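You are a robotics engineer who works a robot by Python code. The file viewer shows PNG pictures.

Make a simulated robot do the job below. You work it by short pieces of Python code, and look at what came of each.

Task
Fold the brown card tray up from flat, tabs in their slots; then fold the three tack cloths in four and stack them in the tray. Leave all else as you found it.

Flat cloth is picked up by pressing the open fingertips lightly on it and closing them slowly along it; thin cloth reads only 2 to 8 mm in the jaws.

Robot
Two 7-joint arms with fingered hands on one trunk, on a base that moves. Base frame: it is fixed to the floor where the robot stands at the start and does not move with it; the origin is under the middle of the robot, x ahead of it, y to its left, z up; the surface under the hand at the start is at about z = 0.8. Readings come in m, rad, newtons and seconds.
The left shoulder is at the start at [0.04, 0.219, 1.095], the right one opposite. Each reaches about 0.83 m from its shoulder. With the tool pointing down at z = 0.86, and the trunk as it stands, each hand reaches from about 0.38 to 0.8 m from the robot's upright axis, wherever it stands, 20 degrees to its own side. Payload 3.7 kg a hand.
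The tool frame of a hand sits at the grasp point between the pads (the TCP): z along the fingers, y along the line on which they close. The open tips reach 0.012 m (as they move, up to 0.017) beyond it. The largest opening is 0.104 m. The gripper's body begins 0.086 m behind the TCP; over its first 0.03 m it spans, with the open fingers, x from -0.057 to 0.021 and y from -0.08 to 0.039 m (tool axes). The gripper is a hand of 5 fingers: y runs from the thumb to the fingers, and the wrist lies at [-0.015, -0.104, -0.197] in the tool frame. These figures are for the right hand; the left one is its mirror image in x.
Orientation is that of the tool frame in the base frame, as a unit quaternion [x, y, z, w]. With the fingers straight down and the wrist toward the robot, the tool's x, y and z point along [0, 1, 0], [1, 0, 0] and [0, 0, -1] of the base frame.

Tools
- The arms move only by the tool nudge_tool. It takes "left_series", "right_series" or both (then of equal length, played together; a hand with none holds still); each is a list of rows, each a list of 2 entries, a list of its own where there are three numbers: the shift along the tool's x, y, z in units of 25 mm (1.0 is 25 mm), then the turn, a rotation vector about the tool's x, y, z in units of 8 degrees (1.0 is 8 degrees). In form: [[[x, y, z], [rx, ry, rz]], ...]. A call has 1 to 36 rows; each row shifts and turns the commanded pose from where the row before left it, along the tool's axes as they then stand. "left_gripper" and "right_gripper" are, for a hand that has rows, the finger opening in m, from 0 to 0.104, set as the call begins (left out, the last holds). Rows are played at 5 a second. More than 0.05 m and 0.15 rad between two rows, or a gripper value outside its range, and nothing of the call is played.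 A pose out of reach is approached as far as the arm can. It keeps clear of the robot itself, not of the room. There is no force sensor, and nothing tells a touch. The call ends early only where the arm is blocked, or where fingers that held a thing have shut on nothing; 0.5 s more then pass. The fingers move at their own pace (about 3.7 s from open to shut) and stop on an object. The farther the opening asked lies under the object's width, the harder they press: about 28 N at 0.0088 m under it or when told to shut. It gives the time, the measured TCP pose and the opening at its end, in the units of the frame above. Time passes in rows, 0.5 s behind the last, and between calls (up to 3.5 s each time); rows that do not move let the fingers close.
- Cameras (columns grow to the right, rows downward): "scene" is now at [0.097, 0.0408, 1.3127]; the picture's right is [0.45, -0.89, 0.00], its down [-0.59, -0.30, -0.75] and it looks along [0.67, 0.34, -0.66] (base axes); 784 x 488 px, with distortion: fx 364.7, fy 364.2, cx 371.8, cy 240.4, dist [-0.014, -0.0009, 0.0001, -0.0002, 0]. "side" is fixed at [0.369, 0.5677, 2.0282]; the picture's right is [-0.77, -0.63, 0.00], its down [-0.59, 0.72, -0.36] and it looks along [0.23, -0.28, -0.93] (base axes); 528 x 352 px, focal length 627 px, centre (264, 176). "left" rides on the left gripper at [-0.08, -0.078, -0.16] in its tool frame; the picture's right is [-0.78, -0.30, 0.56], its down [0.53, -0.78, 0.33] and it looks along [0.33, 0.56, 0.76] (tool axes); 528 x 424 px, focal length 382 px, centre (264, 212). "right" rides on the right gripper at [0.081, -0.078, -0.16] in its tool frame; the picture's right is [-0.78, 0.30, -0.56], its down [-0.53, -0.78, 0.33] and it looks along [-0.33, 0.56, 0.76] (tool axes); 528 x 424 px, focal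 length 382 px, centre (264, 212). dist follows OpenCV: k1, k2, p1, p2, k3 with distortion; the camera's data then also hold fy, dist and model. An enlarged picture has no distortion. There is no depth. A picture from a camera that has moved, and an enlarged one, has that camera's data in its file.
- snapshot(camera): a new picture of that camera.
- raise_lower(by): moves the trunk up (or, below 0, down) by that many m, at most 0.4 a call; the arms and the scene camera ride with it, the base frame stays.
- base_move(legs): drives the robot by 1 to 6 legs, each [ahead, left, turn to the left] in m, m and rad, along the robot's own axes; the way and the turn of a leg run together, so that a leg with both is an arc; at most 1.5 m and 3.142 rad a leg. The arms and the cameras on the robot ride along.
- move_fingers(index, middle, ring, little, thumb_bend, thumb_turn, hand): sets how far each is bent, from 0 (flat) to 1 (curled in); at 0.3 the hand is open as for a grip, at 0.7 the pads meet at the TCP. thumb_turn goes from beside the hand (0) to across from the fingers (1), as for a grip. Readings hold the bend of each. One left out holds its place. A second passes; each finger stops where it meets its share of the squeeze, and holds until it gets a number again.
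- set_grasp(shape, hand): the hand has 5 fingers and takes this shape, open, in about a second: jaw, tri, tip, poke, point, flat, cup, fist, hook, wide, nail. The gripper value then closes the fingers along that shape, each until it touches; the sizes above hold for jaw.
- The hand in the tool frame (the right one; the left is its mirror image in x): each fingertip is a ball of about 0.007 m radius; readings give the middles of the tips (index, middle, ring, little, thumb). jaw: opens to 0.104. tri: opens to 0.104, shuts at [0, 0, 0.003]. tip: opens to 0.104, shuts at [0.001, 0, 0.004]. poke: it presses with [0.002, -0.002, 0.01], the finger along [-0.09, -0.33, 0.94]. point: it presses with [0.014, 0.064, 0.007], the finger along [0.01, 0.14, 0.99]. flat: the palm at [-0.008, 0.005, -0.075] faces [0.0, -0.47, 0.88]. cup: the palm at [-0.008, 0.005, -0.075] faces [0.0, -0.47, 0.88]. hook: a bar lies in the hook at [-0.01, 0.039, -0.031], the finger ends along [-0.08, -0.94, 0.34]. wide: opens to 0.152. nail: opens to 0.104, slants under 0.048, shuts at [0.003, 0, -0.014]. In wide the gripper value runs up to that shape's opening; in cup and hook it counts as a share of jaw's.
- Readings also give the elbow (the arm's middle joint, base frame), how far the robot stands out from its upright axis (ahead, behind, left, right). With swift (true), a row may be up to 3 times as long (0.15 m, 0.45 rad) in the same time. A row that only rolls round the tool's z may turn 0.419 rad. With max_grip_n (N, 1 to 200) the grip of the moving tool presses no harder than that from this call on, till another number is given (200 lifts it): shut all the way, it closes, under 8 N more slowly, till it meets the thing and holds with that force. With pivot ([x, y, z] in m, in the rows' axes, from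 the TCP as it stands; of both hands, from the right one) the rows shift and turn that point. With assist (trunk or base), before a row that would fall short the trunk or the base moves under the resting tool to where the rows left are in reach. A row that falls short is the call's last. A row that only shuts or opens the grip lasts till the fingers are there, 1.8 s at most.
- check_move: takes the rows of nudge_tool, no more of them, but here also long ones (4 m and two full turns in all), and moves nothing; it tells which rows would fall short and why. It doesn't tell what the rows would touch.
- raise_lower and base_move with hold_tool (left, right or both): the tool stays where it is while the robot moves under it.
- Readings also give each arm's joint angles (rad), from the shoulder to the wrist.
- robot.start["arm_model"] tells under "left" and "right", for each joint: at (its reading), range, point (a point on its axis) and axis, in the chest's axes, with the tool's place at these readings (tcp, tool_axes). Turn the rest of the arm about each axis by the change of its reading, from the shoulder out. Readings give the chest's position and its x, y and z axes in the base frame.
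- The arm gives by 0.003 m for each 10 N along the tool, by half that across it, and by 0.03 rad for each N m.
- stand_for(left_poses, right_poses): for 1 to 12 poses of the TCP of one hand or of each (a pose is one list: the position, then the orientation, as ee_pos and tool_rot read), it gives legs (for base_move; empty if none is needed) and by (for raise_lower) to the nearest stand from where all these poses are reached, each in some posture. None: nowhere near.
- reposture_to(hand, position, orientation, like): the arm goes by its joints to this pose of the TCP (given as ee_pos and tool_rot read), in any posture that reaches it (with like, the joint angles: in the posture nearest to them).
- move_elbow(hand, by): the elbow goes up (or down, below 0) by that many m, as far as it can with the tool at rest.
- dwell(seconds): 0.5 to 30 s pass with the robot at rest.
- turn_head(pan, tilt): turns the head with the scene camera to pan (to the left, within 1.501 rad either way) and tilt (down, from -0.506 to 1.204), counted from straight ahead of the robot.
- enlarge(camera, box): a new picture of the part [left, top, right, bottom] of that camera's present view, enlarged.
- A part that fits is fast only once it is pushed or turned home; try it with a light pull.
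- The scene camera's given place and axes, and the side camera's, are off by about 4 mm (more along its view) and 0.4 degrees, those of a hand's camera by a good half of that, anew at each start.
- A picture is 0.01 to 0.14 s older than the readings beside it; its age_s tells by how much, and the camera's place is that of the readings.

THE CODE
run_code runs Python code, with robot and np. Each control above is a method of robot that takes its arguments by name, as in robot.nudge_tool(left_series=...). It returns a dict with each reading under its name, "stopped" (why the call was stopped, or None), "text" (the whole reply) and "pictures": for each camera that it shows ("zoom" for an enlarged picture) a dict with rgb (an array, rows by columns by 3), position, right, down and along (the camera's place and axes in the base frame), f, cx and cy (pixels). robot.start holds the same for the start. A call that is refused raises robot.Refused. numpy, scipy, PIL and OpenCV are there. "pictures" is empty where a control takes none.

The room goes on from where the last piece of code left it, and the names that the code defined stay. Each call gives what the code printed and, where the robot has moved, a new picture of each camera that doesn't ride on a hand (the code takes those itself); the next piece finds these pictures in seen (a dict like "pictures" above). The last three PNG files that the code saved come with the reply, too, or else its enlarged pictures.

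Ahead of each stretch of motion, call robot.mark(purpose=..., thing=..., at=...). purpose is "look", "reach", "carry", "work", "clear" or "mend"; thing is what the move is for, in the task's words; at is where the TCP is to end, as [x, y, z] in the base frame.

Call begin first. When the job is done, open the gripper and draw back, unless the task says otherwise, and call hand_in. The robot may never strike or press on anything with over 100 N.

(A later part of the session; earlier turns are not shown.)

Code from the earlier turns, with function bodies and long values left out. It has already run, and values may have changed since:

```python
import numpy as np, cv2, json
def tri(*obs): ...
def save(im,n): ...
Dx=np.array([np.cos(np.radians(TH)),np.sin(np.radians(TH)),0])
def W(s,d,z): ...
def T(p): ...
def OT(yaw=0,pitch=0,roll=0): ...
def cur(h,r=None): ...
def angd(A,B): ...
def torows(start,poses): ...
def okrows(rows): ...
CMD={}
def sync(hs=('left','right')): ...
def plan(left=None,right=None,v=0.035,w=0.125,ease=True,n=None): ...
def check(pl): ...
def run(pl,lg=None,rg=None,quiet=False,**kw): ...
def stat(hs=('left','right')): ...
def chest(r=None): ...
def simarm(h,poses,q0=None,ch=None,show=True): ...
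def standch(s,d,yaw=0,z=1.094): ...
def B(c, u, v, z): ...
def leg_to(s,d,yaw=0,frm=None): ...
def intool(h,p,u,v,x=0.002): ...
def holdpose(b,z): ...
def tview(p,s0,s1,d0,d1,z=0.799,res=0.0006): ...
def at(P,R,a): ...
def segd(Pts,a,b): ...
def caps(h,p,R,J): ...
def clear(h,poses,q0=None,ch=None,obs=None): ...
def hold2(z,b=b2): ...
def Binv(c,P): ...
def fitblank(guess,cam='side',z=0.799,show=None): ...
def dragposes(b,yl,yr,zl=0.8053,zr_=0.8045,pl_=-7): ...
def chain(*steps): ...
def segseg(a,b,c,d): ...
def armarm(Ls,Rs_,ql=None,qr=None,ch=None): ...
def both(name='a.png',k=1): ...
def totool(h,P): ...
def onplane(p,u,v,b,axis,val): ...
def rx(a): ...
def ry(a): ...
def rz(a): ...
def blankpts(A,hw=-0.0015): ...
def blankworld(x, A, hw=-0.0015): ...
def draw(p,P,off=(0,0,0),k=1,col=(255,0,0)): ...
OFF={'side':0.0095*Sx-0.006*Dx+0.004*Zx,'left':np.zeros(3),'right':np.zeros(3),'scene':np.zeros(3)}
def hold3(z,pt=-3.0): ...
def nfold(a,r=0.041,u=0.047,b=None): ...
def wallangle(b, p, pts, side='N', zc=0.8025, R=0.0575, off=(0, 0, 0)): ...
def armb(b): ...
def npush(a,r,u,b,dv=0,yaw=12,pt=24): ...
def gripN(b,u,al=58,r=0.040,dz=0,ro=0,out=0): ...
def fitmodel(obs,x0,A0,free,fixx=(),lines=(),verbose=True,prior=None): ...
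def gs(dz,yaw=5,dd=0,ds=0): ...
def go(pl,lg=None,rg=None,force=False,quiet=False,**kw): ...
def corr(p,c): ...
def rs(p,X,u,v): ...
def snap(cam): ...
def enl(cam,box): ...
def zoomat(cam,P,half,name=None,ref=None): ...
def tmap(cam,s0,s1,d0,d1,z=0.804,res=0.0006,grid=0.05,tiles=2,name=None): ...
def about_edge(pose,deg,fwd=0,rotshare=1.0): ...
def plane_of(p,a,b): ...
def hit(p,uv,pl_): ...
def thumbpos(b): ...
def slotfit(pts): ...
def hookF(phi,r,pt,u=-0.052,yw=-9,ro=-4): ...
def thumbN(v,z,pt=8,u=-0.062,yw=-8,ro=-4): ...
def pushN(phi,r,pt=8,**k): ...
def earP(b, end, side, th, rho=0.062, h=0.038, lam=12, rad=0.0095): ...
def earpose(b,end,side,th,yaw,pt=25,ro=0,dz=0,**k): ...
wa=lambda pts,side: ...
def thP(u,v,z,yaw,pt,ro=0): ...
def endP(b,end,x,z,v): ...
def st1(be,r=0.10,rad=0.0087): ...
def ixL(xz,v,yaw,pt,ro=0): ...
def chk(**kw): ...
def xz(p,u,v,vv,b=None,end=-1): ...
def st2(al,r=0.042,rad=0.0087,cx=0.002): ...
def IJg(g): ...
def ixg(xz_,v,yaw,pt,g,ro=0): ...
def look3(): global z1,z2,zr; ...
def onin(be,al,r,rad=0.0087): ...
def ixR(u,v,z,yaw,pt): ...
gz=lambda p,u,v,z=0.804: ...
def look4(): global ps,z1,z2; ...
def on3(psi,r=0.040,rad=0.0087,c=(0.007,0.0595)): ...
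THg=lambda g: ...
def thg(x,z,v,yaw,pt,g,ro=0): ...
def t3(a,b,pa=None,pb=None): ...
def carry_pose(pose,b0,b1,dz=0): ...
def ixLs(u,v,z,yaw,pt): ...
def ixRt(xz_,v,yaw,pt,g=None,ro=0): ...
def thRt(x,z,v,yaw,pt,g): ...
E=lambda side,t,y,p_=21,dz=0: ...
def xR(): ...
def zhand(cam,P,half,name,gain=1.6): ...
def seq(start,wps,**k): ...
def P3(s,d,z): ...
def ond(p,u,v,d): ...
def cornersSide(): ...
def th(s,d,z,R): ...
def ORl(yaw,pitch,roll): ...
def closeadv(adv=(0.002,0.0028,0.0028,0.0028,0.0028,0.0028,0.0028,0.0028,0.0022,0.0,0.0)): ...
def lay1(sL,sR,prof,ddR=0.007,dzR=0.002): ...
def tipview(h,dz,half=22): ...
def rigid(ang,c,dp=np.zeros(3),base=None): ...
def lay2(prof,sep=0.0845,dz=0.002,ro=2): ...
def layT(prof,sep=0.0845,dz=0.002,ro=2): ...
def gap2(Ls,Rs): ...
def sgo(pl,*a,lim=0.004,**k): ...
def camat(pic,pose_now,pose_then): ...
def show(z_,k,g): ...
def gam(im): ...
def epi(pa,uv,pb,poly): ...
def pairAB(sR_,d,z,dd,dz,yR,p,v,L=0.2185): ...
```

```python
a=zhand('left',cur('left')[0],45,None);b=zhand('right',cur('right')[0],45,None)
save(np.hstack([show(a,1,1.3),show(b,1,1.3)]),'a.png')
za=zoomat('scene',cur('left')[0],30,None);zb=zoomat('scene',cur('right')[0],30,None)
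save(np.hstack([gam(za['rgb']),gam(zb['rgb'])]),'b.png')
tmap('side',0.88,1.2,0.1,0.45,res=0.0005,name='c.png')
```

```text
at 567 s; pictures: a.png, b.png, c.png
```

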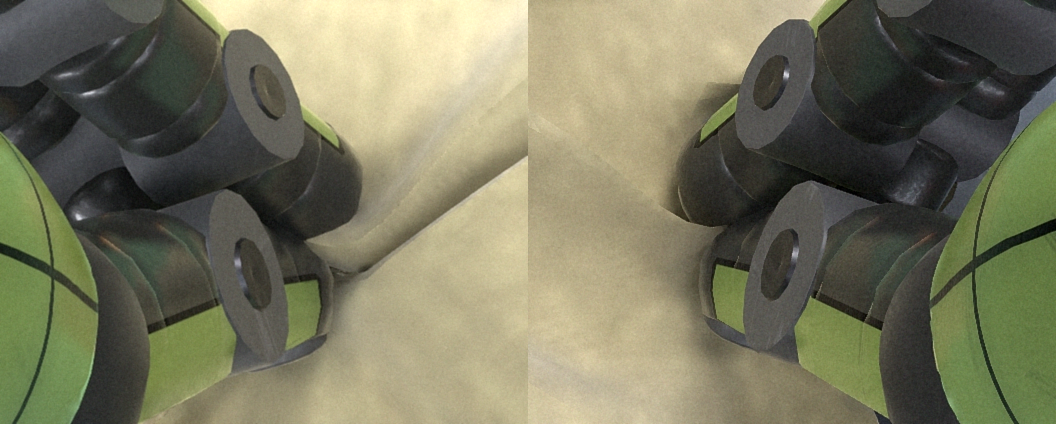

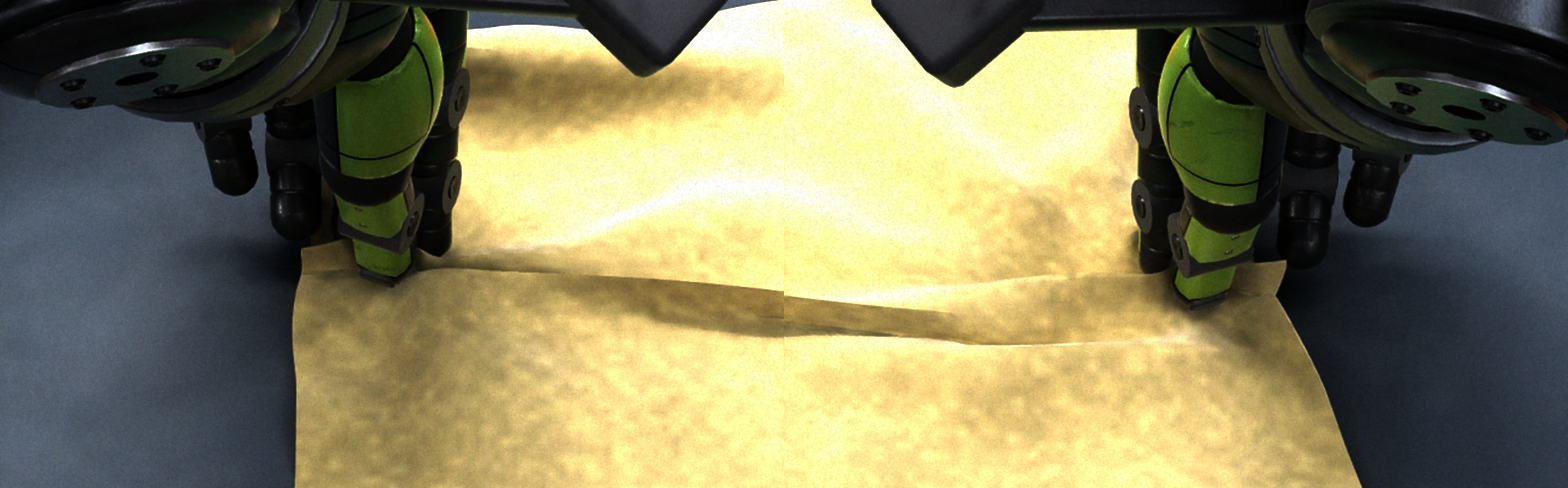

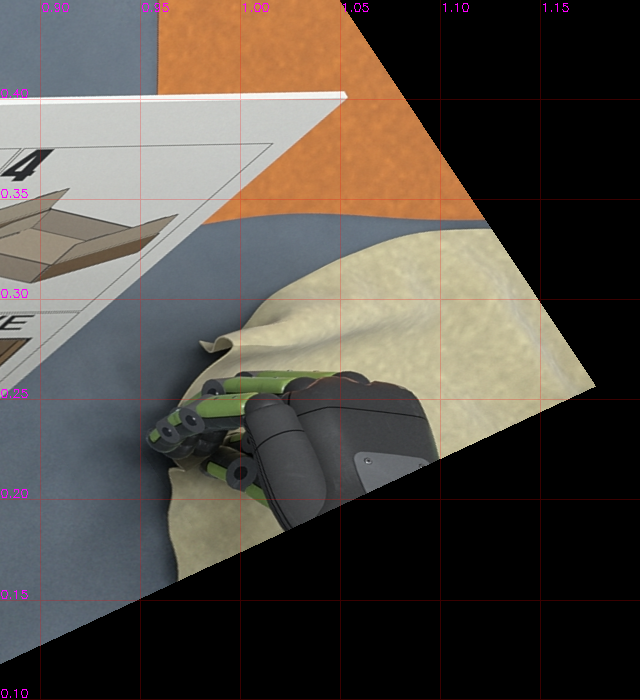

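```python
sL,sR=0.986,1.207
L=lay1(sL,sR,[(0.219,0.84,1,.012),(0.228,0.91,5,.022),(0.245,0.958,12,.022)])
robot.mark(purpose='work',thing='yellow tack cloth',at=[float(x) for x in L['right'][-1][0]])
r=go(plan(**L))
tmap('scene',0.88,1.34,0.0,0.45,res=0.0007,name='b.png')
P=both('c.png')
z=zoomat('scene',W(1.1,0.23,0.88),75,None);save(gam(z['rgb']),'a.png')
```

```text
t 569.2 chest z 1.1537
left T [0.9883 0.2435 0.959 ] err mm [ 2.3 -1.5  1. ] rot err [-0.3  0.3 -0.2] gap 0.0 bend [0.7, 0.71, 0.72, 0.72, 0.7, 1.0] elb [ 0.736 -0.085  1.195] 
    q [1.74, 0.538, -1.897, 1.504, 0.932, -0.853, 1.203]
right T [1.2053 0.2508 0.9615] err mm [-1.7 -1.2  1.5] rot err [-0.   0.1  0.1] gap 0.0 bend [0.7, 0.71, 0.72, 0.72, 0.7, 1.0] elb [ 1.446 -0.085  1.214] 
    q [1.806, 0.459, -2.005, 1.447, 0.991, -0.784, 1.234]
at 571 s; pictures: scene, side, b.png, c.png, a.png
```

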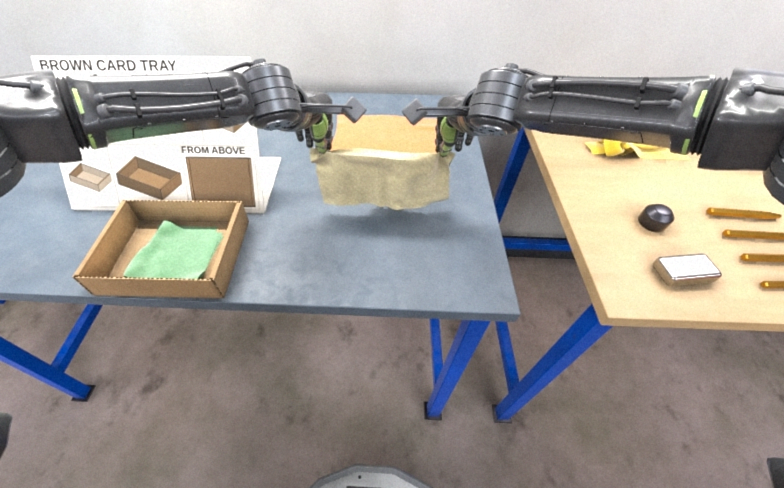

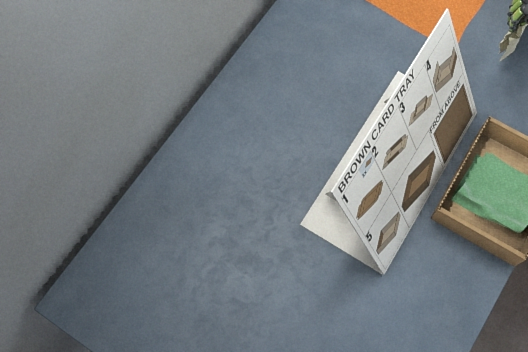

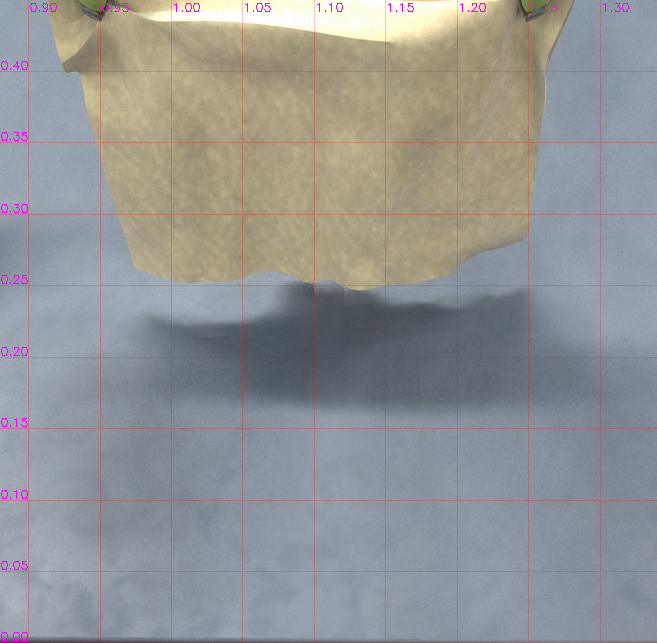

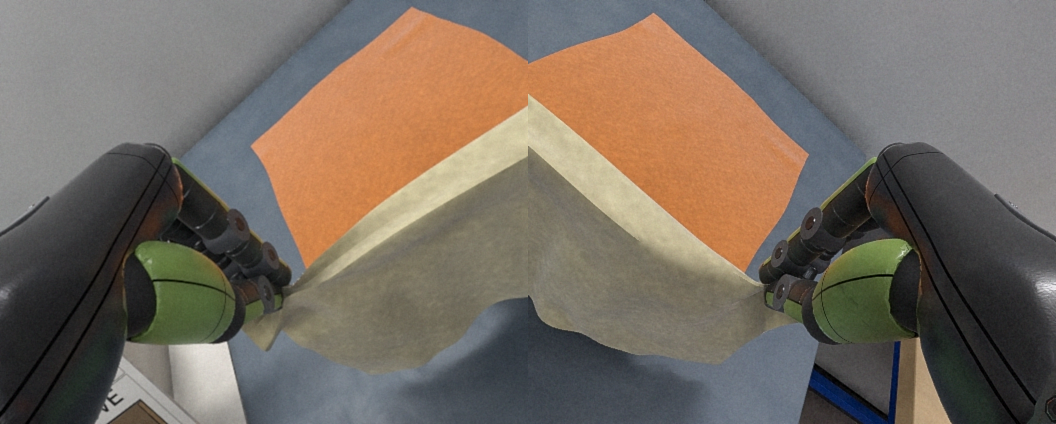

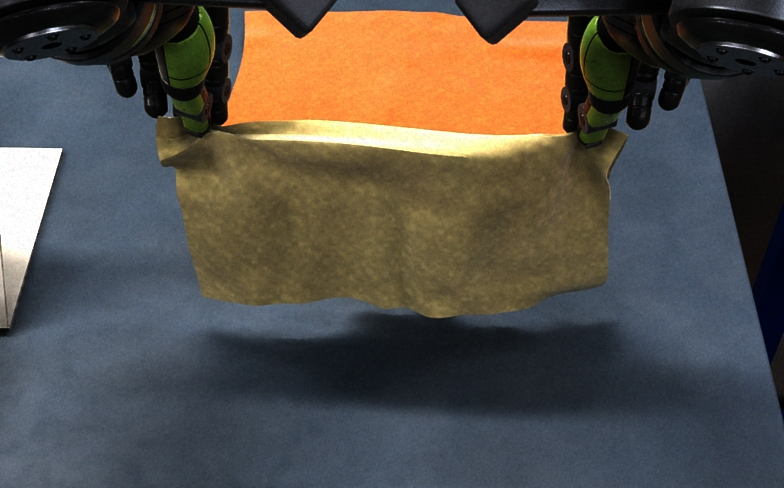

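```python
z=enl('side',[468,0,528,80]);save(show(z,2,1.4),'a.png')
z2=zoomat('scene',W(1.1,0.23,0.83),50,None);save(show(z2,2,1.0),'b.png')
zs=zoomat('scene',W(1.1,0.23,0.88),75,None)
for u,v in [(203,297),(440,317),(607,284),(340,298),(157,118),(627,133),(163,165)]:
    print((u,v),ond(zs,u,v,0.24).round(3),ond(zs,u,v,0.22).round(3))
```

```text
(203, 297) [0.977 0.24  0.823] [0.982 0.22  0.843]
(440, 317) [1.134 0.24  0.811] [1.132 0.22  0.831]
(607, 284) [1.238 0.24  0.845] [1.233 0.22  0.864]
(340, 298) [1.067 0.24  0.826] [1.068 0.22  0.845]
(157, 118) [0.964 0.24  0.963] [0.969 0.22  0.978]
(627, 133) [1.23  0.24  0.961] [1.225 0.22  0.976]
(163, 165) [0.964 0.24  0.93 ] [0.968 0.22  0.946]
at 576 s; pictures: a.png, b.png
```

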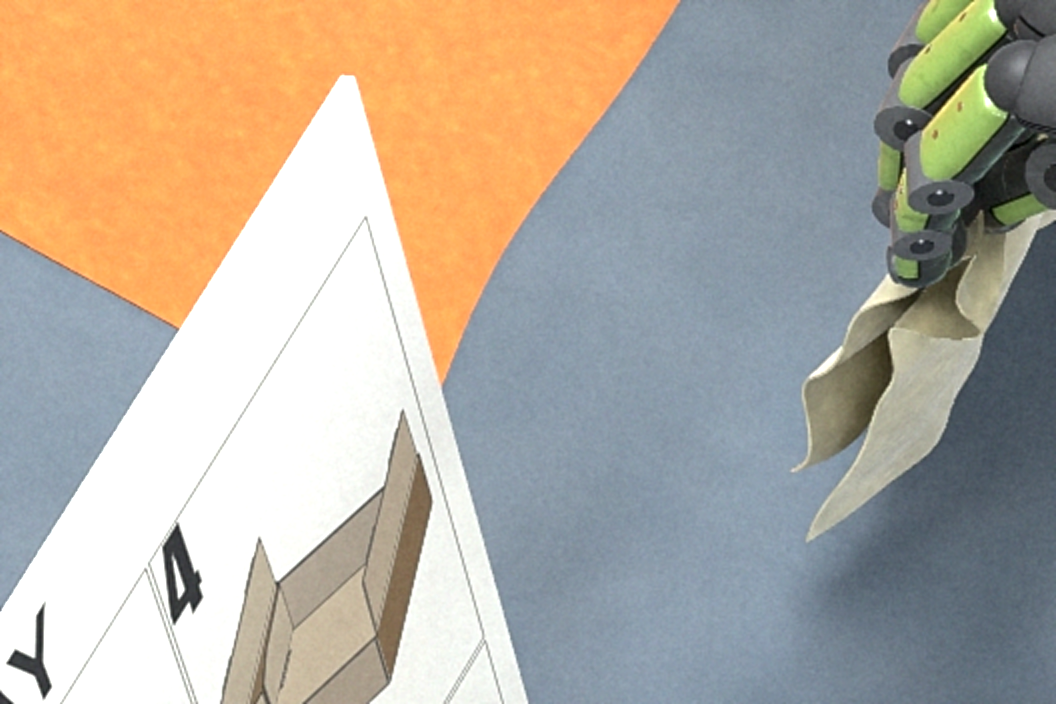

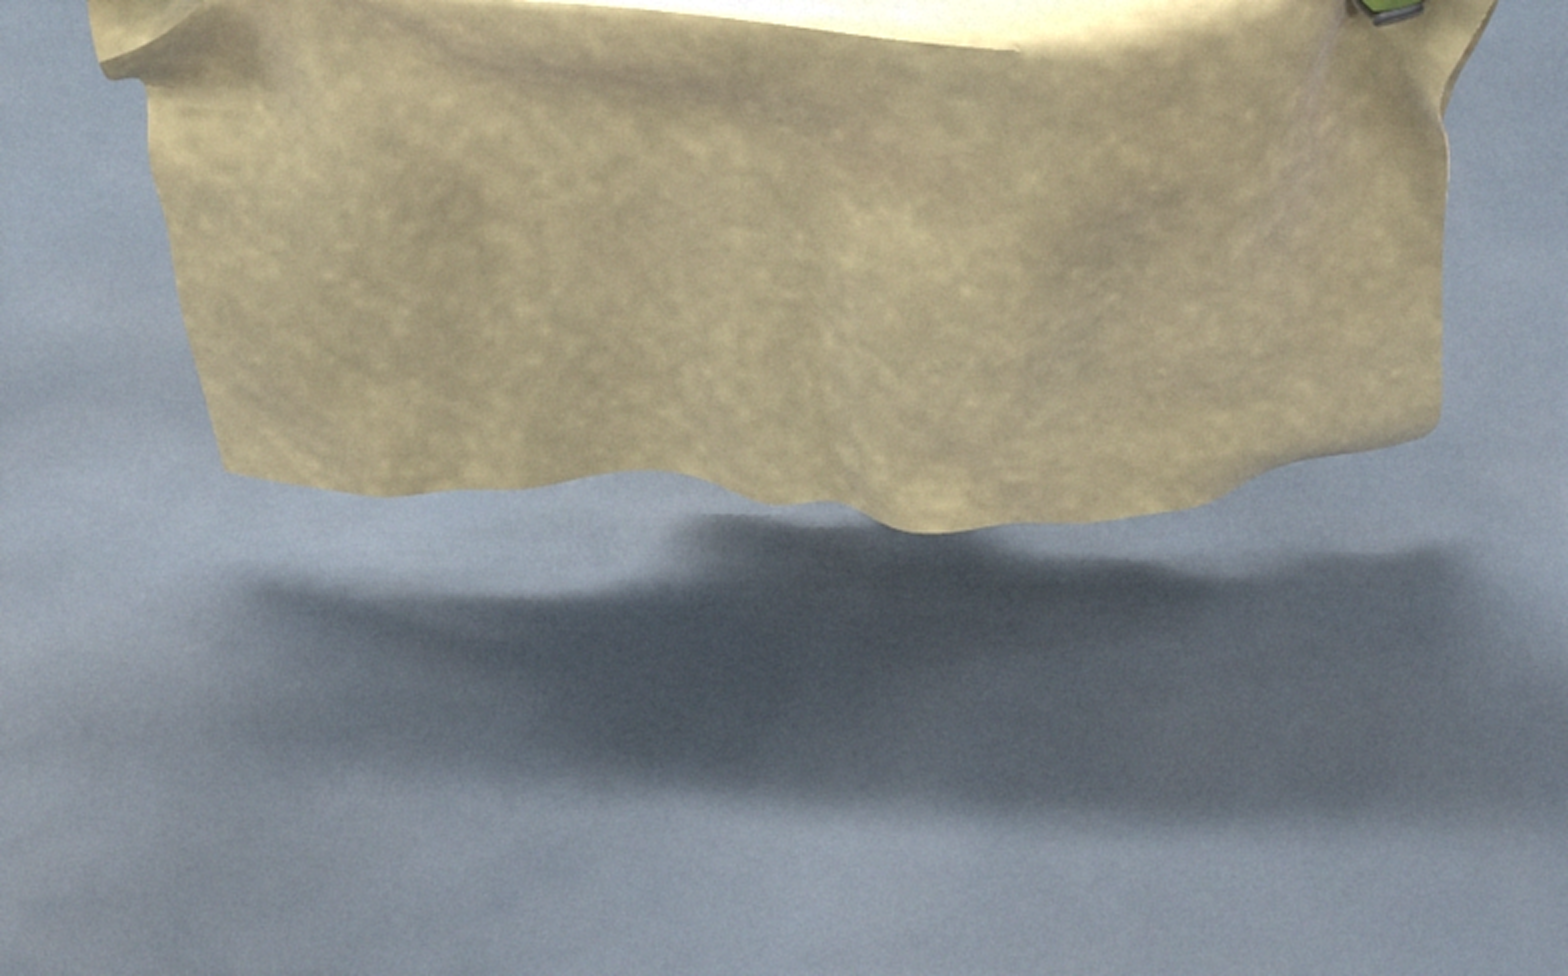

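```python
def offp(p,cam): q=dict(p);q['position']=p['position']+OFF[cam];return q
zz=offp(z,'side');zs_=offp(zs,'scene')
X,e=tri((zz,404,270),(zs_,203,297));print(T(X),e)
for d in (0.24,0.25,0.26): print(d,ond(zz,396.5,235,d).round(3))
print(OFF)
```

```text
[0.9773 0.2391 0.8238] [0.0002, 0.0002]
0.24 [ 1.646  0.24  -0.033]
0.25 [1.062 0.25  0.734]
0.26 [0.477 0.26  1.502]
{'side': array([ 0.0012, -0.0019,  0.004 ]), 'left': array([0., 0., 0.]), 'right': array([-0.0015, -0.0009,  0.    ]), 'scene': array([0., 0., 0.])}
at 576 s; pictures: none, as the robot has not moved
```

```python
L=lay1(sL,sR,[(0.225,0.925,24,.02),(0.165,0.89,30,.02),(0.115,0.859,30,.018),(0.078,0.835,30,.015),(0.060,0.823,30,.012)])
robot.mark(purpose='work',thing='yellow tack cloth',at=[float(x) for x in L['right'][-1][0]])
r=go(plan(**L))
tmap('scene',0.88,1.34,0.0,0.45,res=0.0007,name='b.png')
P=both('c.png')
tmap('side',0.88,1.2,0.1,0.45,res=0.0005,name='a.png')
```

```text
t 580.0 chest z 1.1538
left T [0.9874 0.059  0.8233] err mm [ 1.4 -1.   0.3] rot err [-0.2 -0.3  0.3] gap 0.0 bend [0.7, 0.71, 0.72, 0.72, 0.7, 1.0] elb [ 0.682 -0.136  1.061] 
    q [1.215, 0.74, -2.007, 2.152, -0.29, -1.354, 1.895]
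right T [1.206  0.066  0.8265] err mm [-1.  -1.   1.5] rot err [-0.1  0.1 -0. ] gap 0.0 bend [0.7, 0.71, 0.72, 0.72, 0.7, 1.0] elb [ 1.505 -0.124  1.08 ] 
    q [1.318, 0.675, -2.093, 2.126, -0.229, -1.349, 1.953]
at 580 s; pictures: scene, side, b.png, c.png, a.png
```

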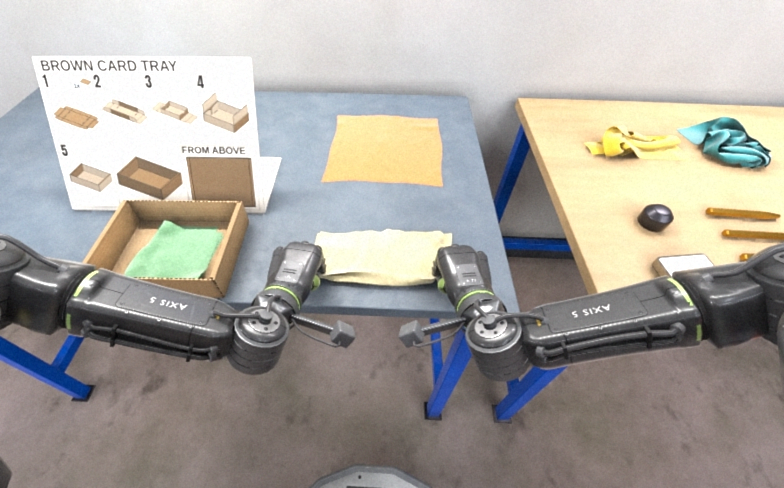

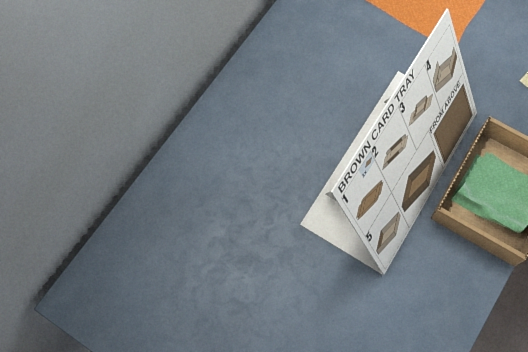

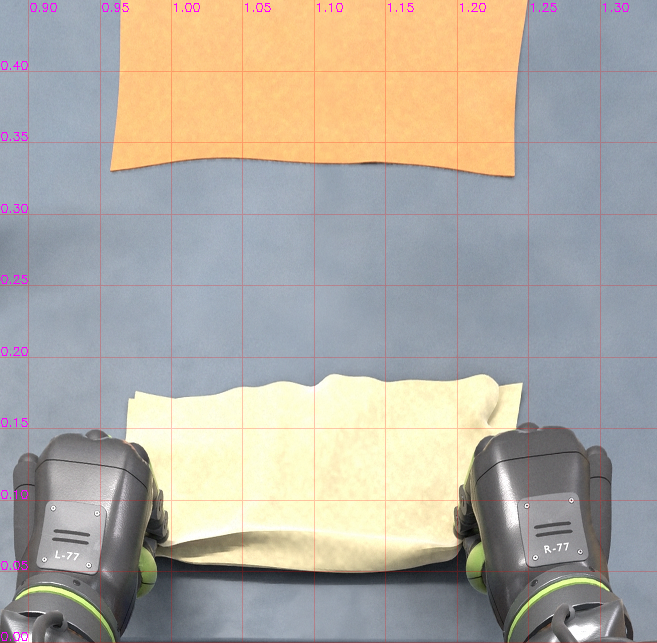

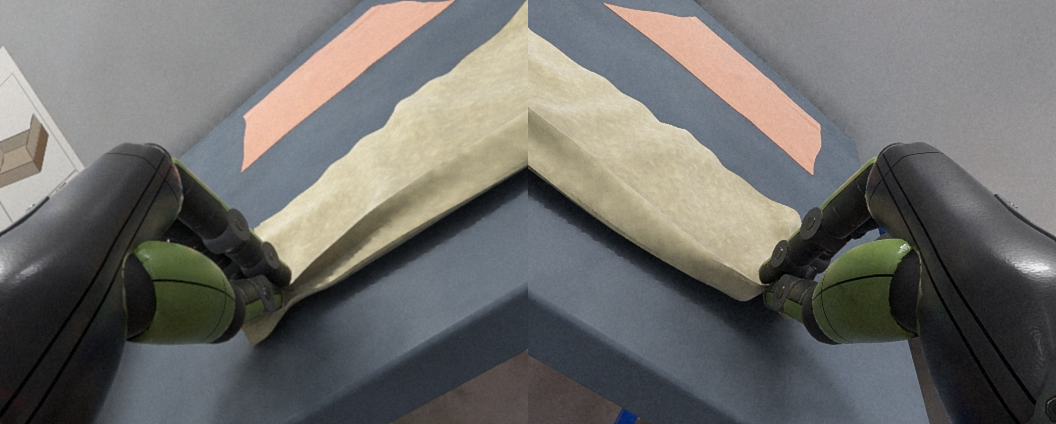

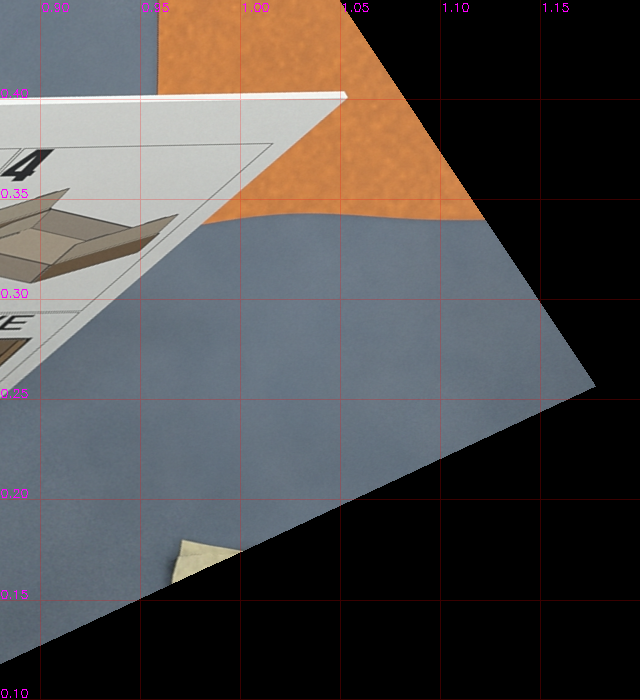

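```python
z=zoomat('scene',W(1.22,0.17,0.805),22,None);save(gam(z['rgb']),'a.png')
b=zhand('right',W(1.22,0.17,0.805),50,None);save(show(b,2,1.2),'b.png')
b=zhand('left',W(1.2,0.17,0.805),50,None);save(show(b,2,1.2),'c.png')
```

```text
at 580 s; pictures: a.png, b.png, c.png
```

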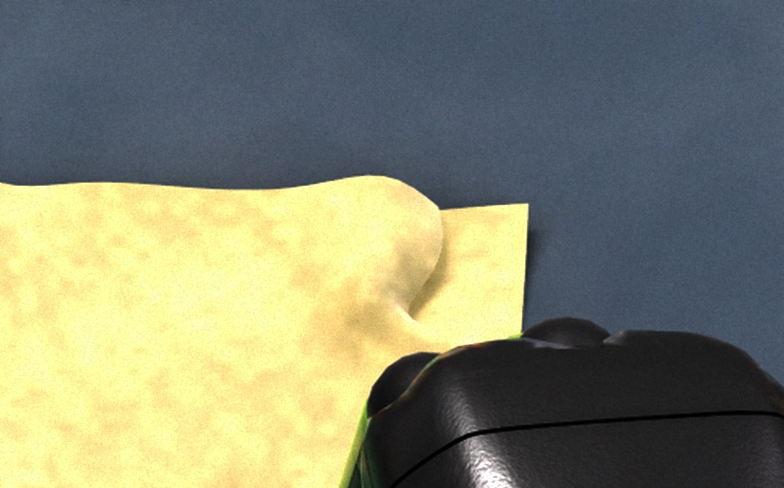

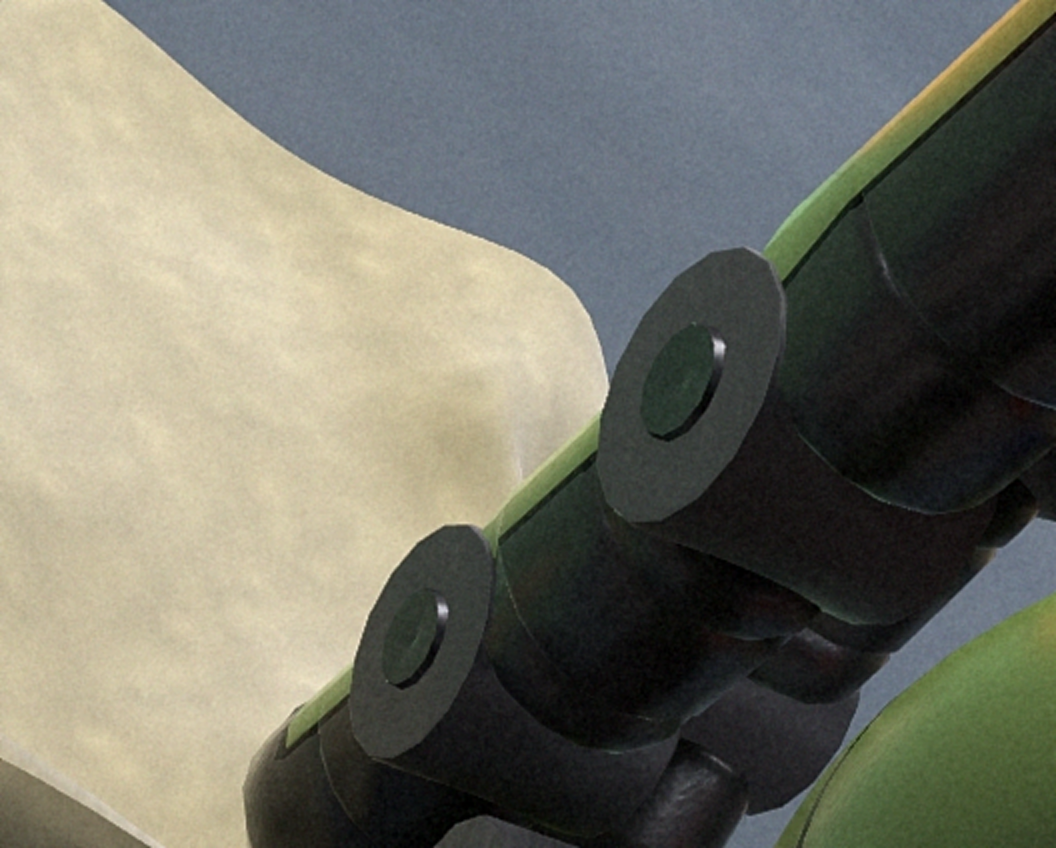

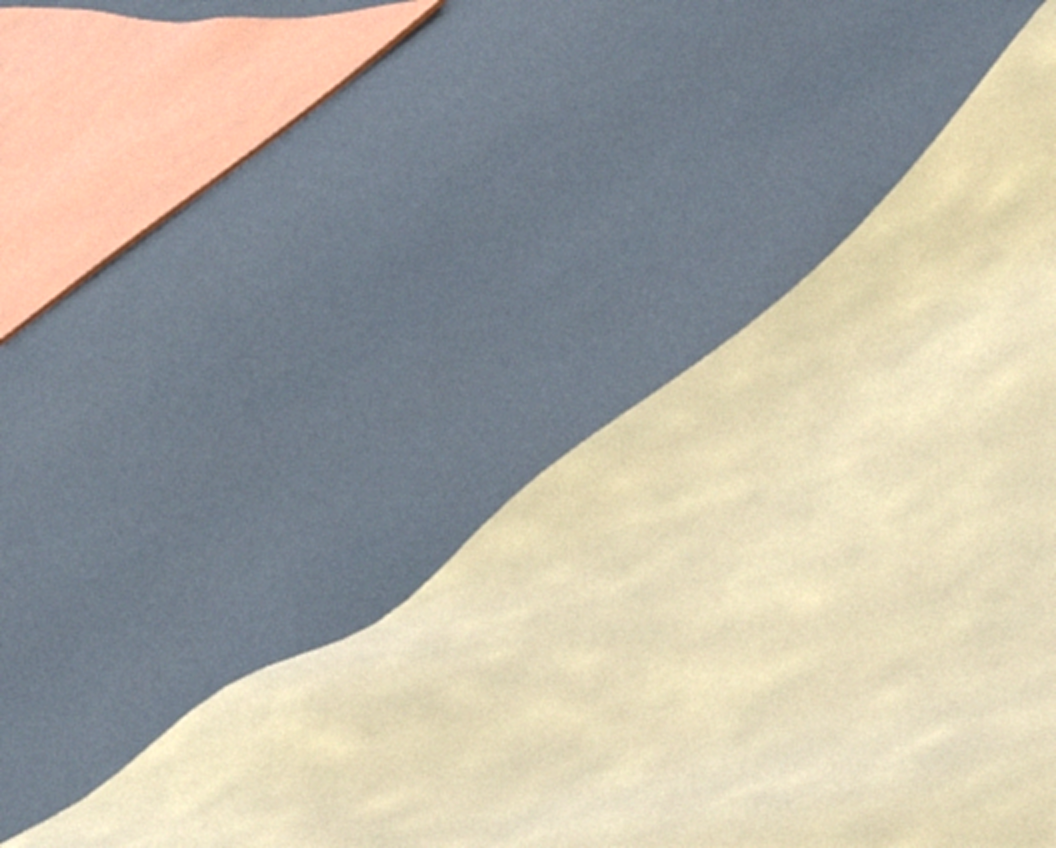

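```python
z=zoomat('scene',W(1.228,0.162,0.805),11,None);im=z['rgb'].astype(float)
b=im[...,2];b=np.clip((b-90)*2.2,0,255).astype('uint8');save(cv2.resize(cv2.GaussianBlur(b,(0,0),1.2),None,fx=1.5,fy=1.5),'a.png')
b=zhand('left',W(1.23,0.15,0.805),40,None);save(show(b,2,1.2),'c.png')
```

```text
at 580 s; pictures: a.png, c.png
```

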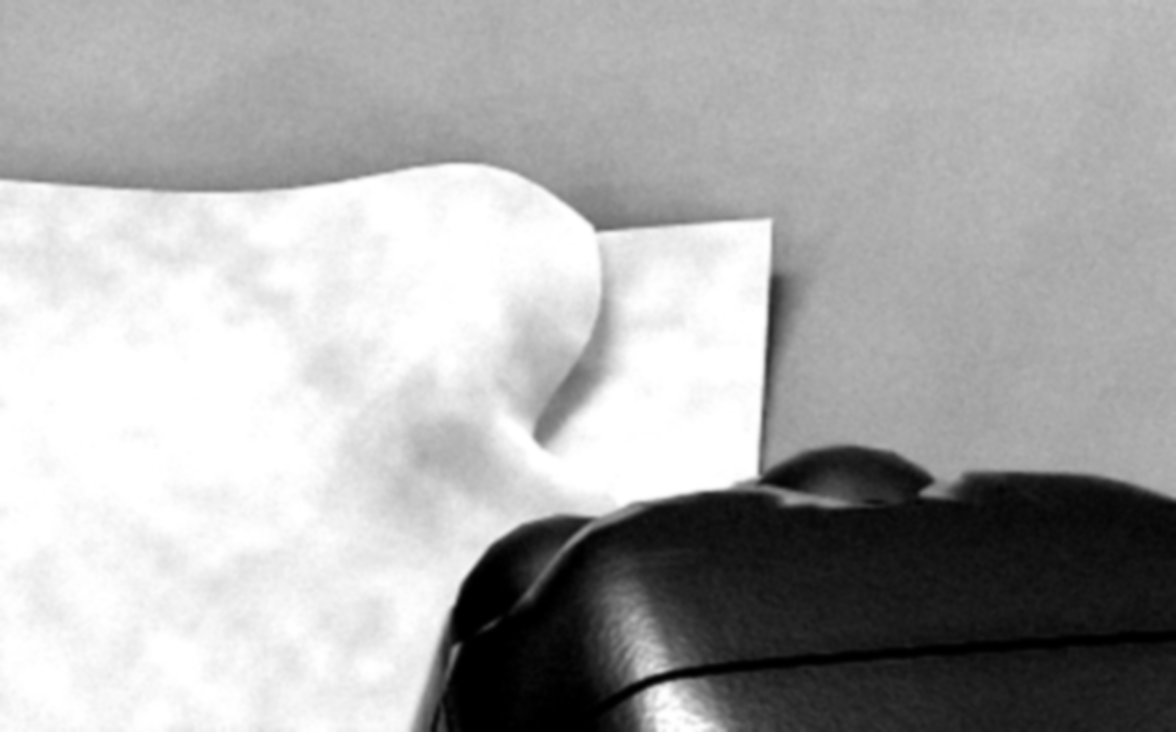

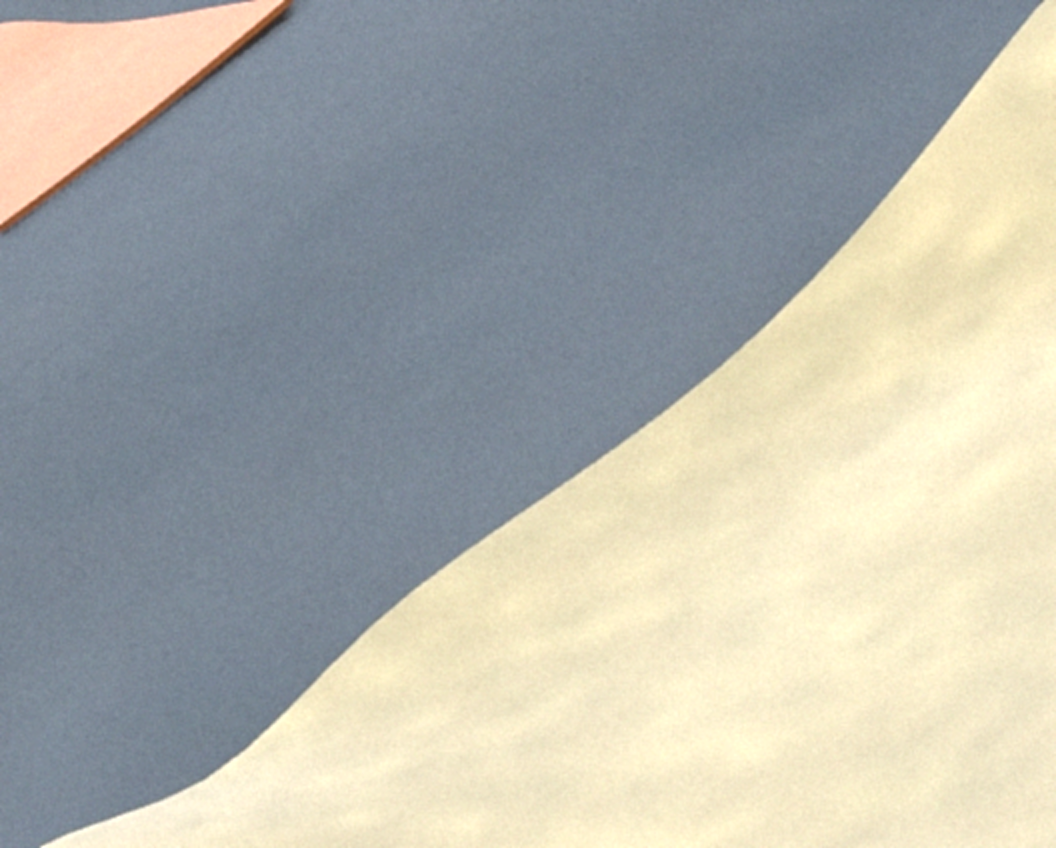

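```python
pl=chain(dict(wait=4),)if False else None
pl=chain(dict(left=[CMD['left']],right=[CMD['right']],n=1) if False else dict(wait=4),
 dict(left=[(W(0.985,0.056,0.845),OT(-7,24),.012),(W(0.99,0.06,0.885),OT(-25,12),.025),(W(1.0,0.07,0.915),OT(-60,4),.03)],
      right=[(W(1.208,0.063,0.847),OT(7,24),.012),(W(1.21,0.09,0.89),OT(25,12),.025),(W(1.205,0.14,0.92),OT(60,4),.03)]))
print(len(pl['left']))
robot.mark(purpose='clear',thing='yellow tack cloth',at=[float(x) for x in pl['right'][-1][0]])
r=sgo(pl,lg=0.028,rg=0.028)
tmap('scene',0.9,1.3,0.0,0.25,res=0.0004,name='b.png')
P=both('c.png')
```

```text
15
hand gap 0.045 (start 0.046)
t 584.8 chest z 1.1539
left T [1.0009 0.0703 0.9148] err mm [ 0.9  0.3 -0.2] rot err [-0.   0.1 -0.1] gap 0.0299 bend [0.59, 0.6, 0.59, 0.59, 0.58, 1.0] elb [ 0.675 -0.135  1.228] 
    q [1.929, 0.763, -2.21, 1.887, 1.759, -0.417, -0.065]
right T [1.2047 0.1405 0.9219] err mm [-0.3  0.5  1.9] rot err [-0.2  0.1 -0.2] gap 0.0289 bend [0.59, 0.6, 0.59, 0.6, 0.58, 1.0] elb [ 1.499 -0.115  1.211] 
    q [1.824, 0.651, -2.091, 1.555, 2.094, -0.538, -0.447]
at 585 s; pictures: scene, side, b.png, c.png
```

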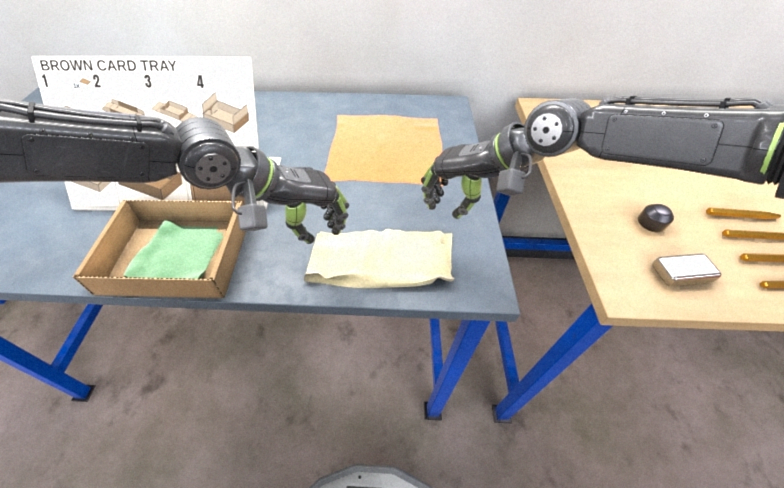

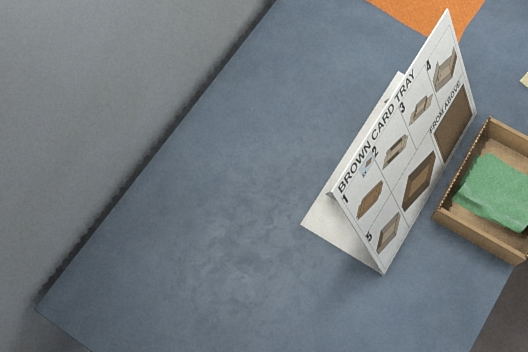

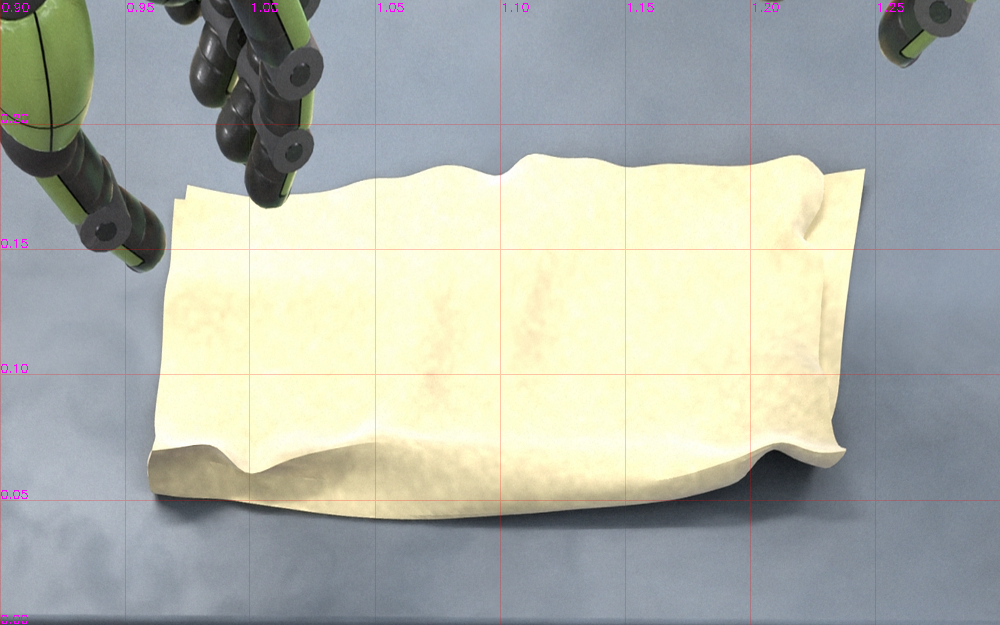

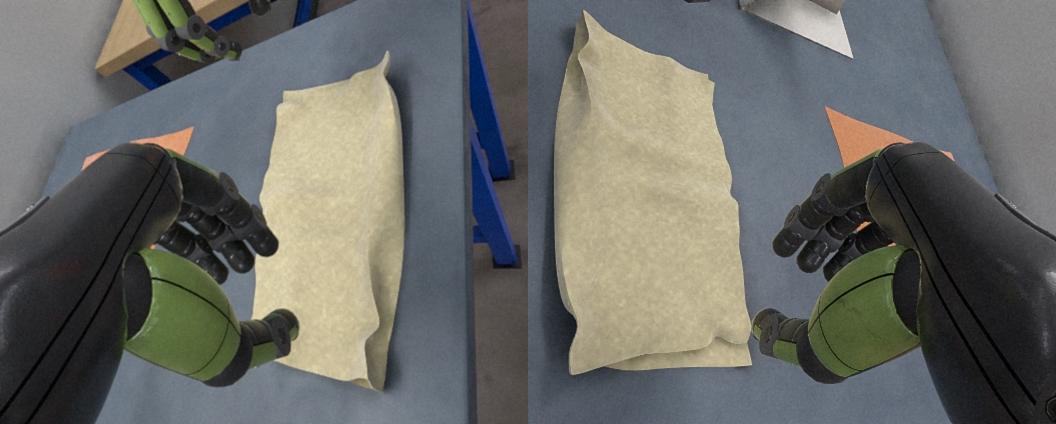

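```python
b=zhand('right',W(1.22,0.16,0.805),45,None);save(show(b,2,1.25),'a.png')
b=zhand('left',W(1.22,0.16,0.805),35,None);save(show(b,2,1.15),'c.png')
im=tmap('right',0.94,1.28,0.02,0.22,res=0.0004,z=0.806);im2=tmap('left',0.94,1.28,0.02,0.22,res=0.0004,z=0.806);save(np.vstack([im,im2]),'b.png')
```

```text
at 585 s; pictures: a.png, c.png, b.png
```

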